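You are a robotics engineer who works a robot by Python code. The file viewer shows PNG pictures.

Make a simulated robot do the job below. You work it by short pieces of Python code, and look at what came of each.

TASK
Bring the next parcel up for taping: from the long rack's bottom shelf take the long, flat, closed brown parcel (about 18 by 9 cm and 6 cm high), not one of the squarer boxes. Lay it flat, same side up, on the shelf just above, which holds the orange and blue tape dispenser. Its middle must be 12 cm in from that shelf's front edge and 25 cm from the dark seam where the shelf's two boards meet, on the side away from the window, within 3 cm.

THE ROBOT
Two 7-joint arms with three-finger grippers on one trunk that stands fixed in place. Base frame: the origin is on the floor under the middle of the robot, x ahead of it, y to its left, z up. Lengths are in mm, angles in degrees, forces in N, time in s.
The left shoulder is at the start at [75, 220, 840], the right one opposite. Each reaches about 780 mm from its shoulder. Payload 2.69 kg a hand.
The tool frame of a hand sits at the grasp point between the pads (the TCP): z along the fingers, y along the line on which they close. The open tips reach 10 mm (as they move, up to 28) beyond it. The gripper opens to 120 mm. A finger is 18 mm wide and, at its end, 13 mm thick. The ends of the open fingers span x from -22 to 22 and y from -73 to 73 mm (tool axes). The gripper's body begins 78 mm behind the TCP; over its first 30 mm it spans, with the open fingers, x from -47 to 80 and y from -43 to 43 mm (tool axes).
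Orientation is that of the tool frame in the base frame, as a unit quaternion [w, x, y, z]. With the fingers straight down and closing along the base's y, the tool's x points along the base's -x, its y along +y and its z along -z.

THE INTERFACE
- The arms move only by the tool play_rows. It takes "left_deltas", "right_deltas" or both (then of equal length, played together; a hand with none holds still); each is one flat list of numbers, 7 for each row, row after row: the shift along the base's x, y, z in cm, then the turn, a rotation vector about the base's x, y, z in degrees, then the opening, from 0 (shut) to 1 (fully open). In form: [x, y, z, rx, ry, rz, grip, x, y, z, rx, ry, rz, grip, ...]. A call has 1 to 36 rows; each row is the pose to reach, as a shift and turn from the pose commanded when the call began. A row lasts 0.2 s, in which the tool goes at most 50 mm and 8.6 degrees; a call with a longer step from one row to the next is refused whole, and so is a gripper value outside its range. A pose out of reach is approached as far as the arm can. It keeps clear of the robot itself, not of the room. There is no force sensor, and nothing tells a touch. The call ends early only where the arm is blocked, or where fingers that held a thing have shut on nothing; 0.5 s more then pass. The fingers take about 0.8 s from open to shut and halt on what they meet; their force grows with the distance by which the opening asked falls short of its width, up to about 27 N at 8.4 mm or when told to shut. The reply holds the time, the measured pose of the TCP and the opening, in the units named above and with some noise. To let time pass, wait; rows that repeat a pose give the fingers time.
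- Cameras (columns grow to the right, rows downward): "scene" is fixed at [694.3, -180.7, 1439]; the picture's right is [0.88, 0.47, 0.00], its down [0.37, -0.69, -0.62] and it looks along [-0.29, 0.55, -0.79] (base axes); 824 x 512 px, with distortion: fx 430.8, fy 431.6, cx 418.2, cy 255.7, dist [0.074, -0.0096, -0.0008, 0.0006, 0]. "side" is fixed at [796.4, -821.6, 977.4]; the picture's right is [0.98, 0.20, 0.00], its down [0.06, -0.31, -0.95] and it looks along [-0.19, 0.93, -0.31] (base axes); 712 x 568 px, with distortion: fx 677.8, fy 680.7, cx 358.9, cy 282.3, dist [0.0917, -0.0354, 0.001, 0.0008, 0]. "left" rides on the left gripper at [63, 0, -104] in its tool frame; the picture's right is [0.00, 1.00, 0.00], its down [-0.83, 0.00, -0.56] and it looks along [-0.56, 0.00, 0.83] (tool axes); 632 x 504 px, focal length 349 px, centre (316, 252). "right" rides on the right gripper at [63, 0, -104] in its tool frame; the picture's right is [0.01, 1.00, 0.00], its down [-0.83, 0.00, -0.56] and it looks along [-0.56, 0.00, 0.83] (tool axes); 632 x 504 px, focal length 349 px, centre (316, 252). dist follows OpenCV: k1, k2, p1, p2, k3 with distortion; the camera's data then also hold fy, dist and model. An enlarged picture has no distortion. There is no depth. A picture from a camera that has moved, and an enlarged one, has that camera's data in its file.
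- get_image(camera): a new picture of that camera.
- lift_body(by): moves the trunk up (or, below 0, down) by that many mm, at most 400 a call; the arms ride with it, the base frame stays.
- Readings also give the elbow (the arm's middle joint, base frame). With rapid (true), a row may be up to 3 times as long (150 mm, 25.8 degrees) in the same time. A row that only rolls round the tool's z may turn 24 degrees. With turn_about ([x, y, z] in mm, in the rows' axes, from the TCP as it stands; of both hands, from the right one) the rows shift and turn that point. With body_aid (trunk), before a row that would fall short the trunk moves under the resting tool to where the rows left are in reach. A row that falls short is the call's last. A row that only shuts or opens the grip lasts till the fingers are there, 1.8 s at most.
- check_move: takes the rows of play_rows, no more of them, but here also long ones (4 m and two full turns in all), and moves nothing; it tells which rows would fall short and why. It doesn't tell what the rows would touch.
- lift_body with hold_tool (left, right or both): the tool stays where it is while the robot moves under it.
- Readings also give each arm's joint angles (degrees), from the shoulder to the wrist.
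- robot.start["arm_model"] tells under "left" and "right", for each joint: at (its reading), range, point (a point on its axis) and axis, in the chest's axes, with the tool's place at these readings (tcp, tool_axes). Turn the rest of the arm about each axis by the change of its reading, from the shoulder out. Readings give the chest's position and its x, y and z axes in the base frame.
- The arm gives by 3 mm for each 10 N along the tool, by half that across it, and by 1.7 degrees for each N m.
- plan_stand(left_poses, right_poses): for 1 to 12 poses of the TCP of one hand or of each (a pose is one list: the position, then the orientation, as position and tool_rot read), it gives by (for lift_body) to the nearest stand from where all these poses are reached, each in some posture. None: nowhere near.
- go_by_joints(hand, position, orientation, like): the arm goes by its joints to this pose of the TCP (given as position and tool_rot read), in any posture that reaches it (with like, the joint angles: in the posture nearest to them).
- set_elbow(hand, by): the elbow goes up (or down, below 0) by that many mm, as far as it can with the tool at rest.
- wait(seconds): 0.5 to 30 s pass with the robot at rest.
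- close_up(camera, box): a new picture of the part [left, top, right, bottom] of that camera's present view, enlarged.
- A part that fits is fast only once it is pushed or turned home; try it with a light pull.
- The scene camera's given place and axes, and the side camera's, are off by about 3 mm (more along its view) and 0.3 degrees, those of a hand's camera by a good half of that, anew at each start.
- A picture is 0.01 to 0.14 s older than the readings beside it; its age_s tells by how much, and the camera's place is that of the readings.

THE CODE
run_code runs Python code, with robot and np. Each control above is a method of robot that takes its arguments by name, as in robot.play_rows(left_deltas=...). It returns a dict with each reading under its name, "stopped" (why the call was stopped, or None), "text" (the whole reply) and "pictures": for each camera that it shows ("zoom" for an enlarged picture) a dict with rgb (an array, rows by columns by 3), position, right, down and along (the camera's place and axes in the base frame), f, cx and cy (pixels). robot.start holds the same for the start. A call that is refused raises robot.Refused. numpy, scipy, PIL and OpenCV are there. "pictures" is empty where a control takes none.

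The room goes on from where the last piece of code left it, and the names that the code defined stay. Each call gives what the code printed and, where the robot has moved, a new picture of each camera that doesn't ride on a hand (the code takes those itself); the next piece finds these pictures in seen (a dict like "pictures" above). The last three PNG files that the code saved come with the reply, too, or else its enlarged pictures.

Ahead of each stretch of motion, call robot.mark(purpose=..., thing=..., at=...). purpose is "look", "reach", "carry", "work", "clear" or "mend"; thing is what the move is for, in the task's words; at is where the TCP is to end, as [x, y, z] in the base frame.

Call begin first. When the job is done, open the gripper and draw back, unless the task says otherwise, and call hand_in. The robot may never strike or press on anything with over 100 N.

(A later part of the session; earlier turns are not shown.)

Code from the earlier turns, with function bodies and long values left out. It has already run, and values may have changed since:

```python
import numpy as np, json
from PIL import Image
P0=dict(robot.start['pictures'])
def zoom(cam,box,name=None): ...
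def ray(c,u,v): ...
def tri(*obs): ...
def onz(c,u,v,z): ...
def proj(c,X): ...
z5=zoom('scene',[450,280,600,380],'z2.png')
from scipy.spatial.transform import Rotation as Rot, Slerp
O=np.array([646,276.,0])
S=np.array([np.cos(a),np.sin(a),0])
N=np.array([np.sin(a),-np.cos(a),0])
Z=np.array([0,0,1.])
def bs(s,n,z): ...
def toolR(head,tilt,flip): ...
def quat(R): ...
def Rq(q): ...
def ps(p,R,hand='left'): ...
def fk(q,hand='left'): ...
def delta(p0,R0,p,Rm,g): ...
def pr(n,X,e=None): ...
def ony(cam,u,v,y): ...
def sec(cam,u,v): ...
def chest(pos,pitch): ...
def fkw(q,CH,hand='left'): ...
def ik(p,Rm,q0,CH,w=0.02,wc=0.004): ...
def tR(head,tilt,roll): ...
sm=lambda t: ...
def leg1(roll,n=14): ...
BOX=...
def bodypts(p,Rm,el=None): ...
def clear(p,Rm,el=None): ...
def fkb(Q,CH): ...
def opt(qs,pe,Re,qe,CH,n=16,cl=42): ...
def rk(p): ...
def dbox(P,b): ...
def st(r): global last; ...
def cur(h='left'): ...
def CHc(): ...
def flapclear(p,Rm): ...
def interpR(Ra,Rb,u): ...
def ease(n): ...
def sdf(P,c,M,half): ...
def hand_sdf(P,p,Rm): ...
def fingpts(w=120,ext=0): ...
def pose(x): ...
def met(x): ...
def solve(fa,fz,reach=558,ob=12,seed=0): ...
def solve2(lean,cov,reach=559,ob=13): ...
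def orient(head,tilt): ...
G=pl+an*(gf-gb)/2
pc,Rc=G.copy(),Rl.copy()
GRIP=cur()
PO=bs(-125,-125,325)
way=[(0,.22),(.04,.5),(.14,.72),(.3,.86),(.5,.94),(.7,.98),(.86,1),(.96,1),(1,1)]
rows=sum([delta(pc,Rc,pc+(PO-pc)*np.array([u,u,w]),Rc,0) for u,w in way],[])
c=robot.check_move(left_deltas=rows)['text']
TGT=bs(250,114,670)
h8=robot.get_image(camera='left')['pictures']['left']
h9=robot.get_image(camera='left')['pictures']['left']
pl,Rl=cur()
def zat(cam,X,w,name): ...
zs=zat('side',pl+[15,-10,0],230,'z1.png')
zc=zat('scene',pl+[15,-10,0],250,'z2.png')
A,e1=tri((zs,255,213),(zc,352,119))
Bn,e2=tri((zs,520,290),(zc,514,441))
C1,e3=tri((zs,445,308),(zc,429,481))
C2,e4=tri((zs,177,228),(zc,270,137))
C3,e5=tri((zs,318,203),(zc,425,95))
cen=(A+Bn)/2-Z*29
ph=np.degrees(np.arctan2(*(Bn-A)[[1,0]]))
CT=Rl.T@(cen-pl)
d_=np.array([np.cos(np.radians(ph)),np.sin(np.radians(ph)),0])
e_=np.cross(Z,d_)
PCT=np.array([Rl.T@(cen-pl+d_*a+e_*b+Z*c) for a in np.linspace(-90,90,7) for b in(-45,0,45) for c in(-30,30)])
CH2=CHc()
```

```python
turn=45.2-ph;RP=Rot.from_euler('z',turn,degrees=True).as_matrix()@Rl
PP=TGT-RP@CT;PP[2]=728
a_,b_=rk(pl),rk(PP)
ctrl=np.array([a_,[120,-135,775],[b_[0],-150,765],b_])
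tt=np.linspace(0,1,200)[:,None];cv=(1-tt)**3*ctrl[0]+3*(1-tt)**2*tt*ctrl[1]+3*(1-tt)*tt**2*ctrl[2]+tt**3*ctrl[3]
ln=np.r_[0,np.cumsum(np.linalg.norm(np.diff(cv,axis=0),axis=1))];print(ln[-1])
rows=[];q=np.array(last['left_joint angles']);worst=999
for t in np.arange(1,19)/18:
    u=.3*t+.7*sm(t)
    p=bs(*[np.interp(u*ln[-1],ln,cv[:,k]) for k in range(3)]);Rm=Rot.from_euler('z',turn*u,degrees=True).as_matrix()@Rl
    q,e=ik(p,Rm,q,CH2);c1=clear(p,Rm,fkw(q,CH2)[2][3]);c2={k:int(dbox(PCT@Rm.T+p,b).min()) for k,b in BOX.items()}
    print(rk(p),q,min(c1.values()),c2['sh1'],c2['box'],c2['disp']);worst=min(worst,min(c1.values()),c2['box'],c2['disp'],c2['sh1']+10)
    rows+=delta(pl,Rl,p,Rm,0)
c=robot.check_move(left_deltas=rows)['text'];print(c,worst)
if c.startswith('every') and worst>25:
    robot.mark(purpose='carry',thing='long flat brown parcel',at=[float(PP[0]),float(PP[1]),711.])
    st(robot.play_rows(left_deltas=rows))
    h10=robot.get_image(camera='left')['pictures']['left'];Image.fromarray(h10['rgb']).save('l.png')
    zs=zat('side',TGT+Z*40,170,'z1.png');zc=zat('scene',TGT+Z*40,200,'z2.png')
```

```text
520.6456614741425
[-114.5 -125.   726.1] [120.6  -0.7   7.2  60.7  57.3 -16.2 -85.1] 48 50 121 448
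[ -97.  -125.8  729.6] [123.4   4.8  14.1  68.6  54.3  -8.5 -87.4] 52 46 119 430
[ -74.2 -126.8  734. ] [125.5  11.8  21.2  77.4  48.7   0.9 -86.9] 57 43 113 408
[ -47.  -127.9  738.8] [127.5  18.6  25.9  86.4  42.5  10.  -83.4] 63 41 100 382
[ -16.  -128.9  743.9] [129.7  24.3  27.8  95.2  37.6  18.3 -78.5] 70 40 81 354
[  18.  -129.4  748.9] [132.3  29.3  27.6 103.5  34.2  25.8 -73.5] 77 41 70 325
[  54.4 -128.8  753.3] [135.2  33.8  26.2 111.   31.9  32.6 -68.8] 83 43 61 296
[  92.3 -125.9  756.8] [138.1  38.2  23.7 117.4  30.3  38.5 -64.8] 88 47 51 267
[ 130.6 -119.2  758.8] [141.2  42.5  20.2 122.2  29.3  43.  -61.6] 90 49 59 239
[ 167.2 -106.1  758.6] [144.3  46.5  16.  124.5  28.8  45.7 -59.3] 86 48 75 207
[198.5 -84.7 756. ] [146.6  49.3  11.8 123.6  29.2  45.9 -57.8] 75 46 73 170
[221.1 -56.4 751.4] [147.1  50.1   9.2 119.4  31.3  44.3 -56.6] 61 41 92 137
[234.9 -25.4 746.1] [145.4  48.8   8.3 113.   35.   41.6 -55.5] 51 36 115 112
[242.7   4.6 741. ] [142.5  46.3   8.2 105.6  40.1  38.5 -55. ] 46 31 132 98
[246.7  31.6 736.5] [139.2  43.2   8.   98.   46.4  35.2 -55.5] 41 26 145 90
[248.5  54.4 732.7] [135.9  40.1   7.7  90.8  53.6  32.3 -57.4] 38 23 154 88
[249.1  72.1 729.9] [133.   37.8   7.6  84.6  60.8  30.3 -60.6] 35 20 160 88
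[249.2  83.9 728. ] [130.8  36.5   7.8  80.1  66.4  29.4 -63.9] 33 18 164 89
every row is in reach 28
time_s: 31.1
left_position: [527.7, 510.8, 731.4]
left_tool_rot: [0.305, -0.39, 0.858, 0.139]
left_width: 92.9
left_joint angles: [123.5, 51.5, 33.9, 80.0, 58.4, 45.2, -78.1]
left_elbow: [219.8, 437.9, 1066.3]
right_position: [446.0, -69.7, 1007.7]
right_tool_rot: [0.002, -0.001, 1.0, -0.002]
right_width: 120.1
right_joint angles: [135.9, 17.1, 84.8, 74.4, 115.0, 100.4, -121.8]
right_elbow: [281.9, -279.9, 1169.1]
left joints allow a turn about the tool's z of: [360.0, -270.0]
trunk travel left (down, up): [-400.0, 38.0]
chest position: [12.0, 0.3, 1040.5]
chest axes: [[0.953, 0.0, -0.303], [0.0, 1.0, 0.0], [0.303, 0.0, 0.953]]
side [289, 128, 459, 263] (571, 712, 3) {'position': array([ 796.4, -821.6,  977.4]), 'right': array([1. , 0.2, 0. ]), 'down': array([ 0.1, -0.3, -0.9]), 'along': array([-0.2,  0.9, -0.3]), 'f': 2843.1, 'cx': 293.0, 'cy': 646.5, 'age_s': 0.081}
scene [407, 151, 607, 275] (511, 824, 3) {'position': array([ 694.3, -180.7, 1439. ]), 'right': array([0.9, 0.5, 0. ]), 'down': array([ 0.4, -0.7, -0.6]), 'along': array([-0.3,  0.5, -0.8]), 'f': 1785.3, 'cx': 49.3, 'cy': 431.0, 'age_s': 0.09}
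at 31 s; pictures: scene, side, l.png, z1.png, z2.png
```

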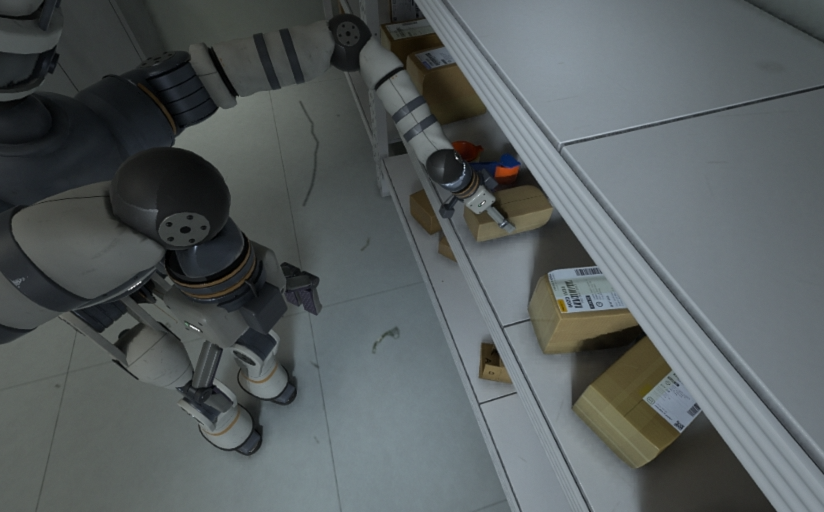

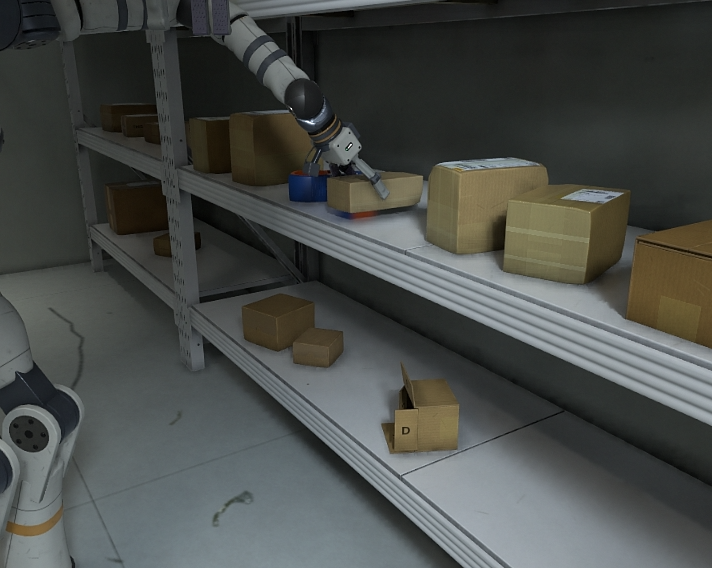

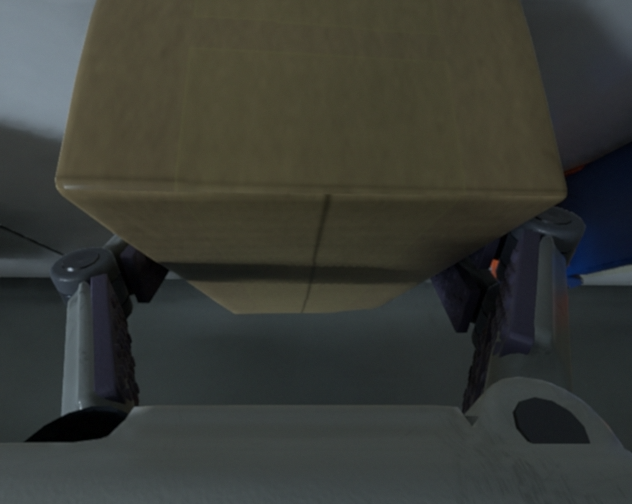

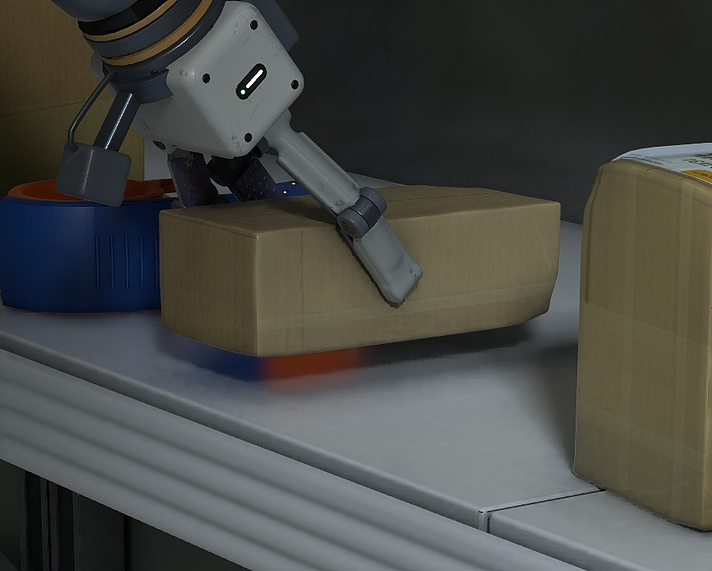

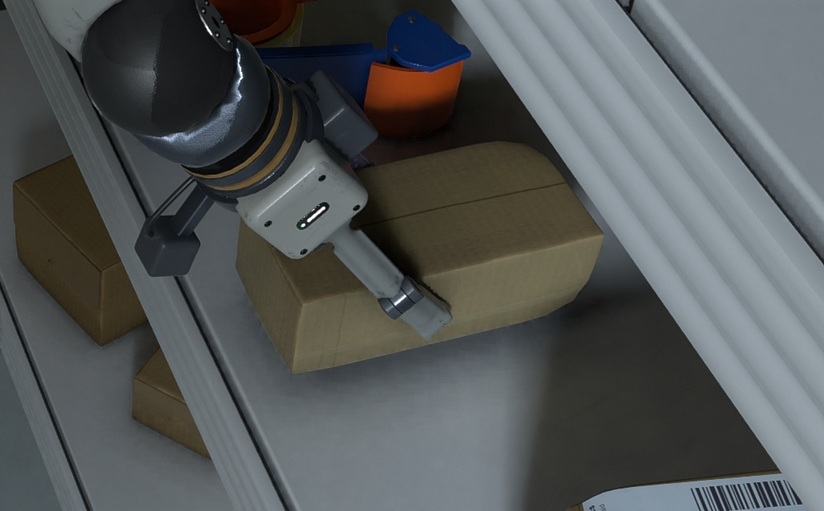

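```python
pr('front top',*tri((zs,257,235),(zc,302,302)))
pr('front bot',*tri((zs,258,357),(zc,293,373)))
pr('rear top',*tri((zs,560,203),(zc,603,236)))
pr('front-left bot',*tri((zs,162,328),(zc,236,266)))
pr('seam',*tri((zs,485,511),(z5,305,241)))
print(cur()[1][:,2].round(3)*100,GRIP[1][:,2].round(3)*100,cur()[1][2]*100,GRIP[1][2]*100)
```

```text
front top [516.8 435.4 750.8] rack [204.   22.1 750.8] [2.0, 2.0]
front bot [517.6 435.4 694.2] rack [203.4  22.6 694.2] [1.4, 1.4]
rear top [640.7 557.  749.7] rack [201.7 195.6 749.7] [2.3, 2.3]
front-left bot [456.8 494.9 693.1] rack [288.5  22.  693.1] [1.5, 1.5]
seam [646.5 273.2 671.8] rack [ -2.3  -1.7 671.8] [1.5, 1.5]
[ 41.5  47.6 -77.5] [ 51.5 -36.4 -77.6] [-63.1   0.1 -77.5] [-63.1   0.1 -77.6]
at 31 s; pictures: none, as the robot has not moved
```

```python
pl,Rl=cur();PS=pl+N*5+S*1-Z*22.5
rows=sum([delta(pl,Rl,pl+(PS-pl)*np.array([u,u,w]),Rl,0) for u,w in [(.6,.35),(1,.68),(1,.88),(1,1)]],[])
robot.mark(purpose='carry',thing='long flat brown parcel',at=[float(v) for v in PS])
st(robot.play_rows(left_deltas=rows));print(PS)
h11=robot.get_image(camera='left')['pictures']['left'];Image.fromarray(h11['rgb']).save('l.png')
zs=zat('side',TGT+Z*40,170,'z1.png');zc=zat('scene',TGT+Z*40,200,'z2.png')
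```

```text
time_s: 32.4
left_position: [532.3, 515.6, 710.9]
left_tool_rot: [0.306, -0.388, 0.857, 0.143]
left_width: 92.6
left_joint angles: [119.2, 49.4, 34.1, 75.7, 58.1, 42.4, -77.0]
left_elbow: [233.0, 433.2, 1050.1]
right_position: [445.6, -70.1, 1007.2]
right_tool_rot: [0.001, -0.001, 1.0, -0.002]
right_width: 120.1
right_joint angles: [135.8, 17.1, 84.7, 74.4, 115.0, 100.3, -121.8]
right_elbow: [281.9, -279.9, 1169.1]
left joints allow a turn about the tool's z of: [360.0, -270.0]
trunk travel left (down, up): [-400.0, 38.0]
chest position: [11.5, 0.0, 1040.7]
chest axes: [[0.9533, 0.0001, -0.3021], [0.0, 1.0, 0.0003], [0.3021, -0.0002, 0.9533]]
[530.5 515.1 708.9]
side [289, 128, 459, 263] (571, 712, 3) {'position': array([ 796.4, -821.6,  977.4]), 'right': array([1. , 0.2, 0. ]), 'down': array([ 0.1, -0.3, -0.9]), 'along': array([-0.2,  0.9, -0.3]), 'f': 2843.1, 'cx': 293.0, 'cy': 646.5, 'age_s': 0.069}
scene [407, 151, 607, 275] (511, 824, 3) {'position': array([ 694.3, -180.7, 1439. ]), 'right': array([0.9, 0.5, 0. ]), 'down': array([ 0.4, -0.7, -0.6]), 'along': array([-0.3,  0.5, -0.8]), 'f': 1785.3, 'cx': 49.3, 'cy': 431.0, 'age_s': 0.078}
at 32 s; pictures: scene, side, l.png, z1.png, z2.png
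```

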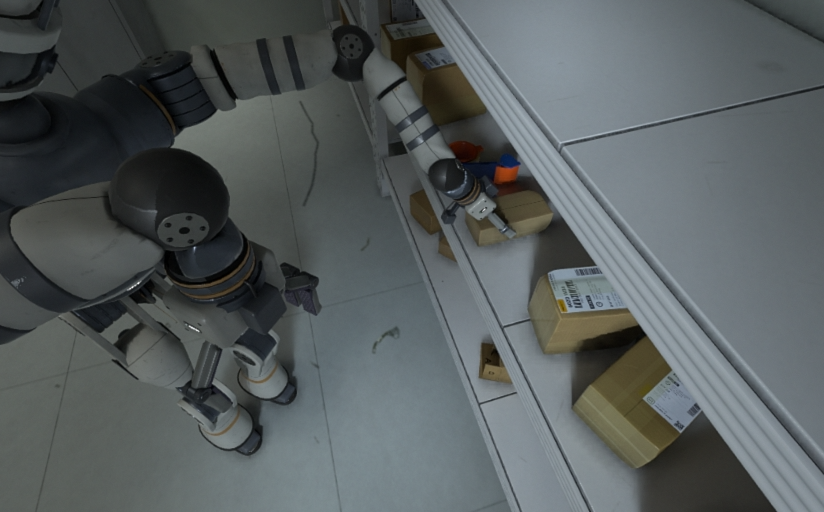

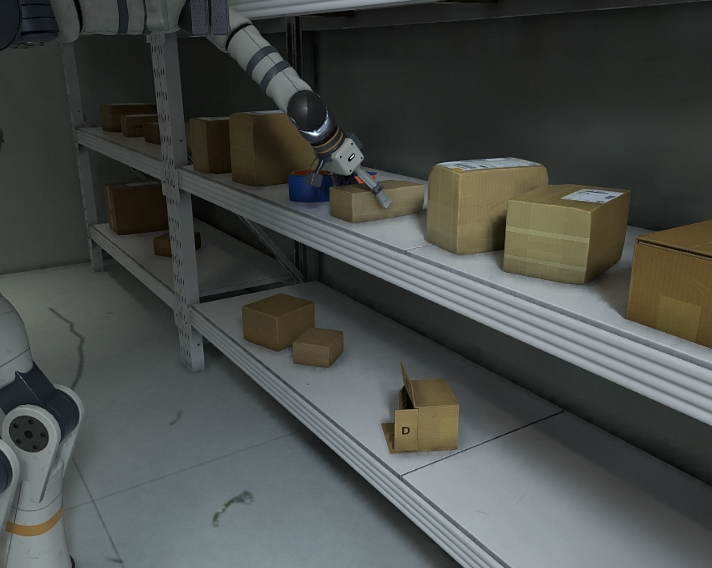

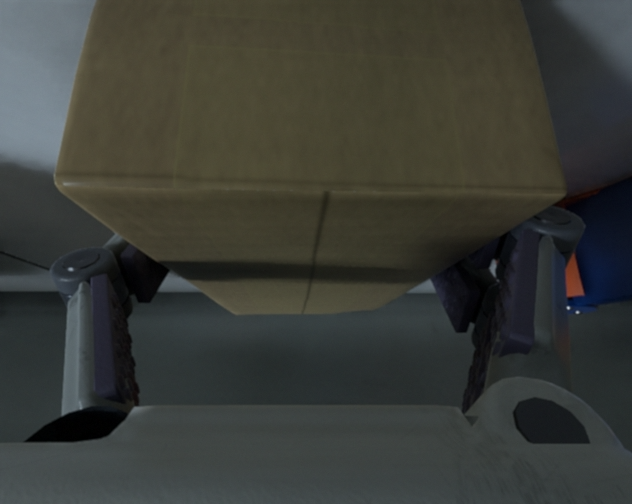

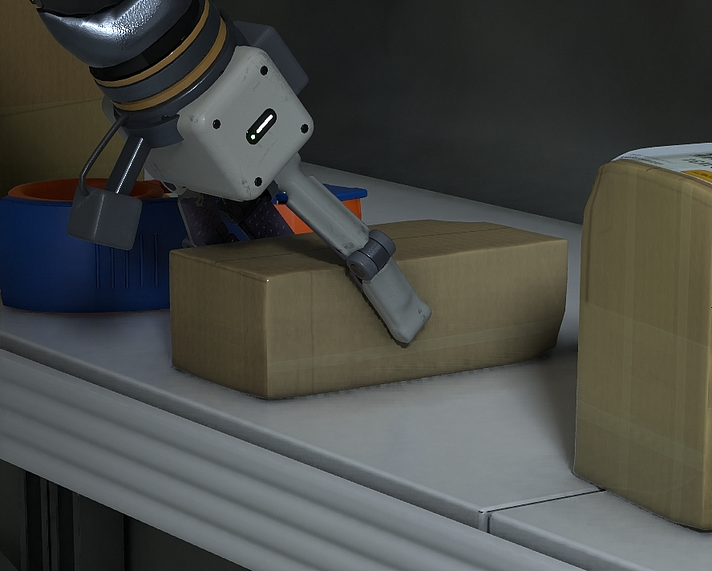

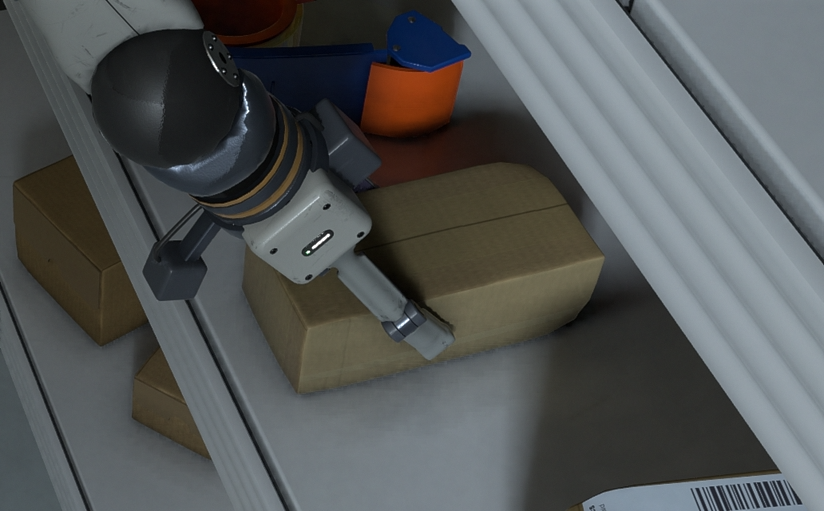

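```python
pl,Rl=cur();rows=delta(pl,Rl,pl,Rl,1);q=np.array(last['left_joint angles'])
for dn,dz in [(-8,12),(-26,34),(-52,58),(-82,75),(-112,84),(-134,88),(-145,89)]:
    p=pl+N*dn+Z*dz;q,e=ik(p,Rl,q,CHc());print(q,clear(p,Rl,fkw(q,CHc())[2][3]));rows+=delta(pl,Rl,p,Rl,1)
c=robot.check_move(left_deltas=rows)['text'];print(c)
if c.startswith('every'):
    robot.mark(purpose='clear',thing='long flat brown parcel',at=[float(v) for v in p])
    st(robot.play_rows(left_deltas=rows))
h12=robot.get_image(camera='left')['pictures']['left'];Image.fromarray(h12['rgb']).save('l.png')
zs=zat('side',TGT+Z*40,170,'z1.png');zc=zoom('scene',[390,170,670,344],'z2.png')
```

```text
[122.5  50.4  33.   79.7  57.4  44.7 -76.1] {'sh0': 465, 'sh1': 28, 'sh2': 80, 'box': 130, 'disp': 58}
[128.6  52.8  31.5  87.5  56.   49.2 -74.6] {'sh0': 487, 'sh1': 50, 'sh2': 79, 'box': 131, 'disp': 59}
[135.3  55.4  30.   96.7  54.9  55.  -72.8] {'sh0': 511, 'sh1': 74, 'sh2': 84, 'box': 132, 'disp': 60}
[140.7  57.3  28.7 105.6  53.8  60.7 -69.9] {'sh0': 528, 'sh1': 91, 'sh2': 99, 'box': 135, 'disp': 71}
[144.1  58.3  27.8 113.2  52.7  65.6 -66.2] {'sh0': 537, 'sh1': 100, 'sh2': 118, 'box': 139, 'disp': 88}
[145.9  58.4  27.3 118.4  52.2  68.7 -63. ] {'sh0': 542, 'sh1': 109, 'sh2': 126, 'box': 145, 'disp': 99}
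[146.6  58.2  26.8 120.8  51.9  70.1 -61.1] {'sh0': 543, 'sh1': 113, 'sh2': 127, 'box': 150, 'disp': 106}
every row is in reach
time_s: 35.2
left_position: [430.4, 413.0, 796.2]
left_tool_rot: [0.307, -0.389, 0.857, 0.137]
left_width: 119.5
left_joint angles: [141.9, 61.9, 32.5, 120.9, 49.8, 72.6, -63.1]
left_elbow: [167.4, 467.6, 1101.0]
right_position: [445.8, -69.9, 1007.6]
right_tool_rot: [0.001, -0.001, 1.0, -0.002]
right_width: 120.1
right_joint angles: [135.4, 17.1, 84.6, 74.4, 114.9, 100.1, -121.9]
right_elbow: [286.4, -280.3, 1167.8]
left joints allow a turn about the tool's z of: [250.0, -250.0]
trunk travel left (down, up): [-400.0, 38.0]
chest position: [11.5, 0.8, 1042.3]
chest axes: [[0.9547, 0.0, -0.2976], [0.0, 1.0, 0.0], [0.2976, 0.0, 0.9547]]
side [289, 128, 459, 263] (571, 712, 3) {'position': array([ 796.4, -821.6,  977.4]), 'right': array([1. , 0.2, 0. ]), 'down': array([ 0.1, -0.3, -0.9]), 'along': array([-0.2,  0.9, -0.3]), 'f': 2843.1, 'cx': 293.0, 'cy': 646.5, 'age_s': 0.063}
scene [390, 170, 670, 344] (511, 824, 3) {'position': array([ 694.3, -180.7, 1439. ]), 'right': array([0.9, 0.5, 0. ]), 'down': array([ 0.4, -0.7, -0.6]), 'along': array([-0.3,  0.5, -0.8]), 'f': 1271.9, 'cx': 90.5, 'cy': 251.5, 'age_s': 0.071}
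at 35 s; pictures: scene, side, l.png, z1.png, z2.png
```

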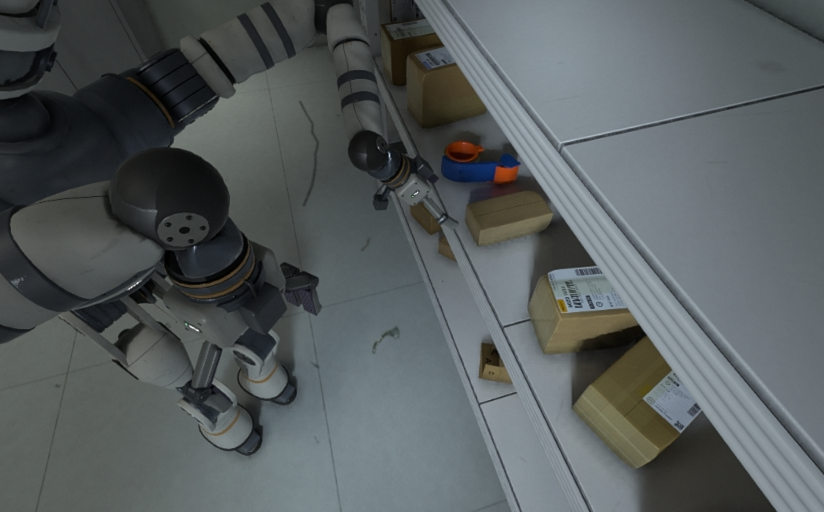

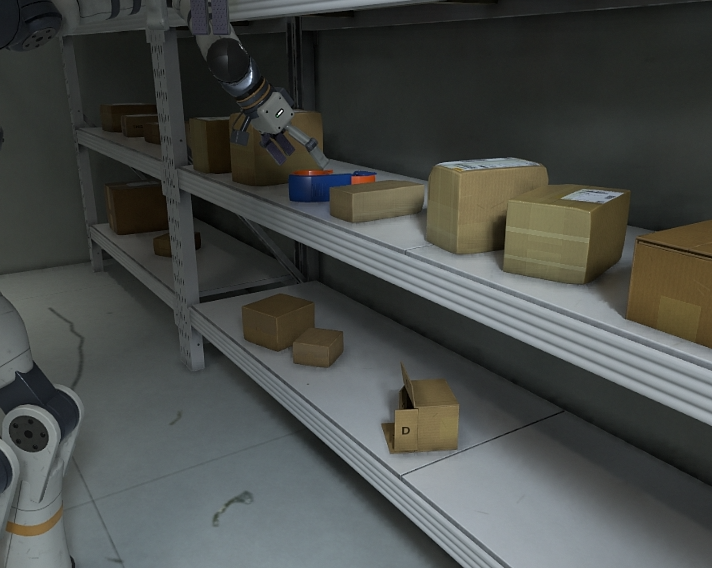

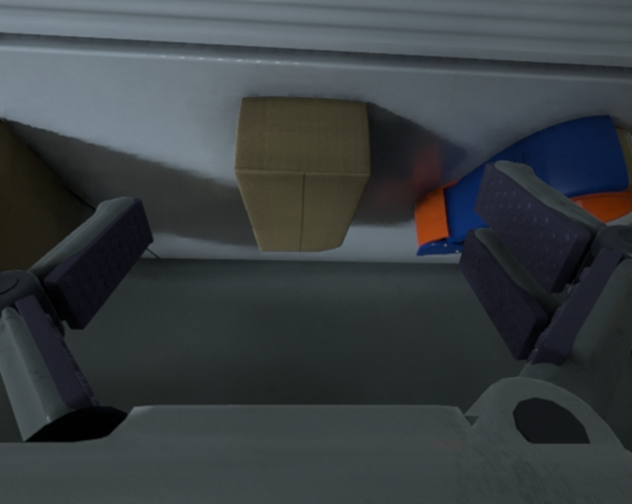

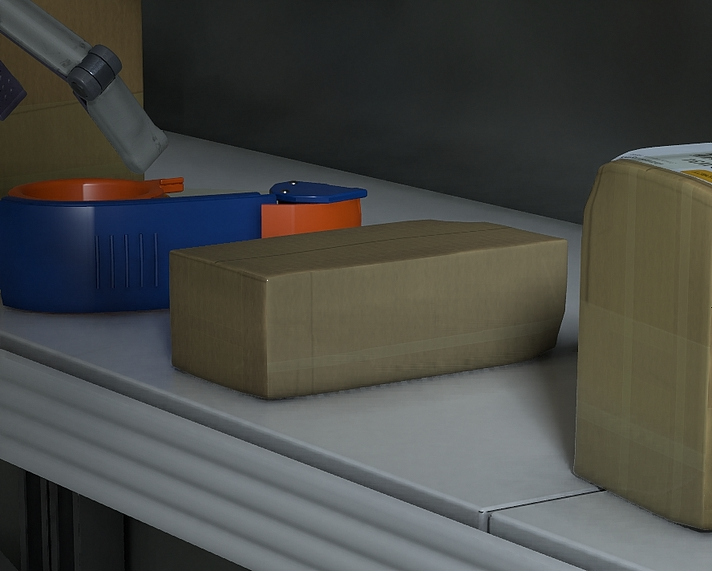

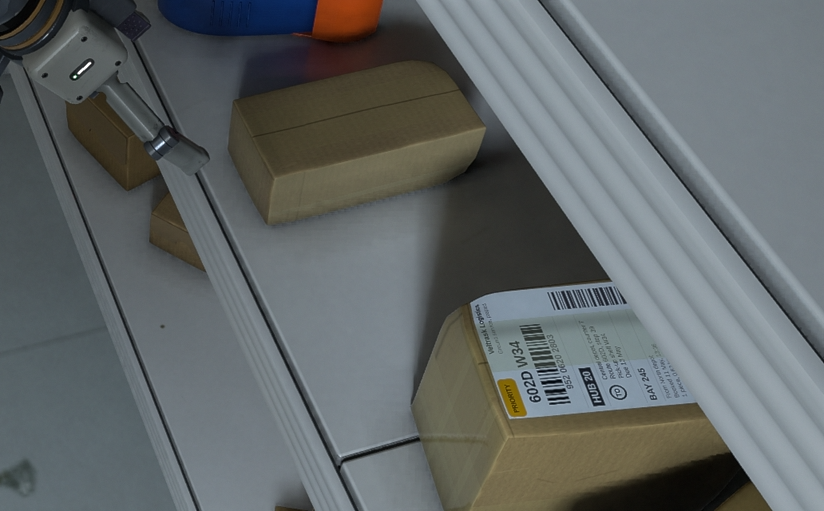

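```python
c1,_=tri((zs,170,251),(zc,234,100));c2,_=tri((zs,567,240),(zc,486,127));se,_=tri((zs,485,511),(zc,340,461))
print(rk(c1),rk(c2),rk((c1+c2)/2)-rk(se))
```

```text
[288.3  27.3 730.1] [203.1 202.1 730.8] [248.2 116.7  58.6]
at 35 s; pictures: none, as the robot has not moved
```

Request:
hand_in()

```text
Handed in.
```

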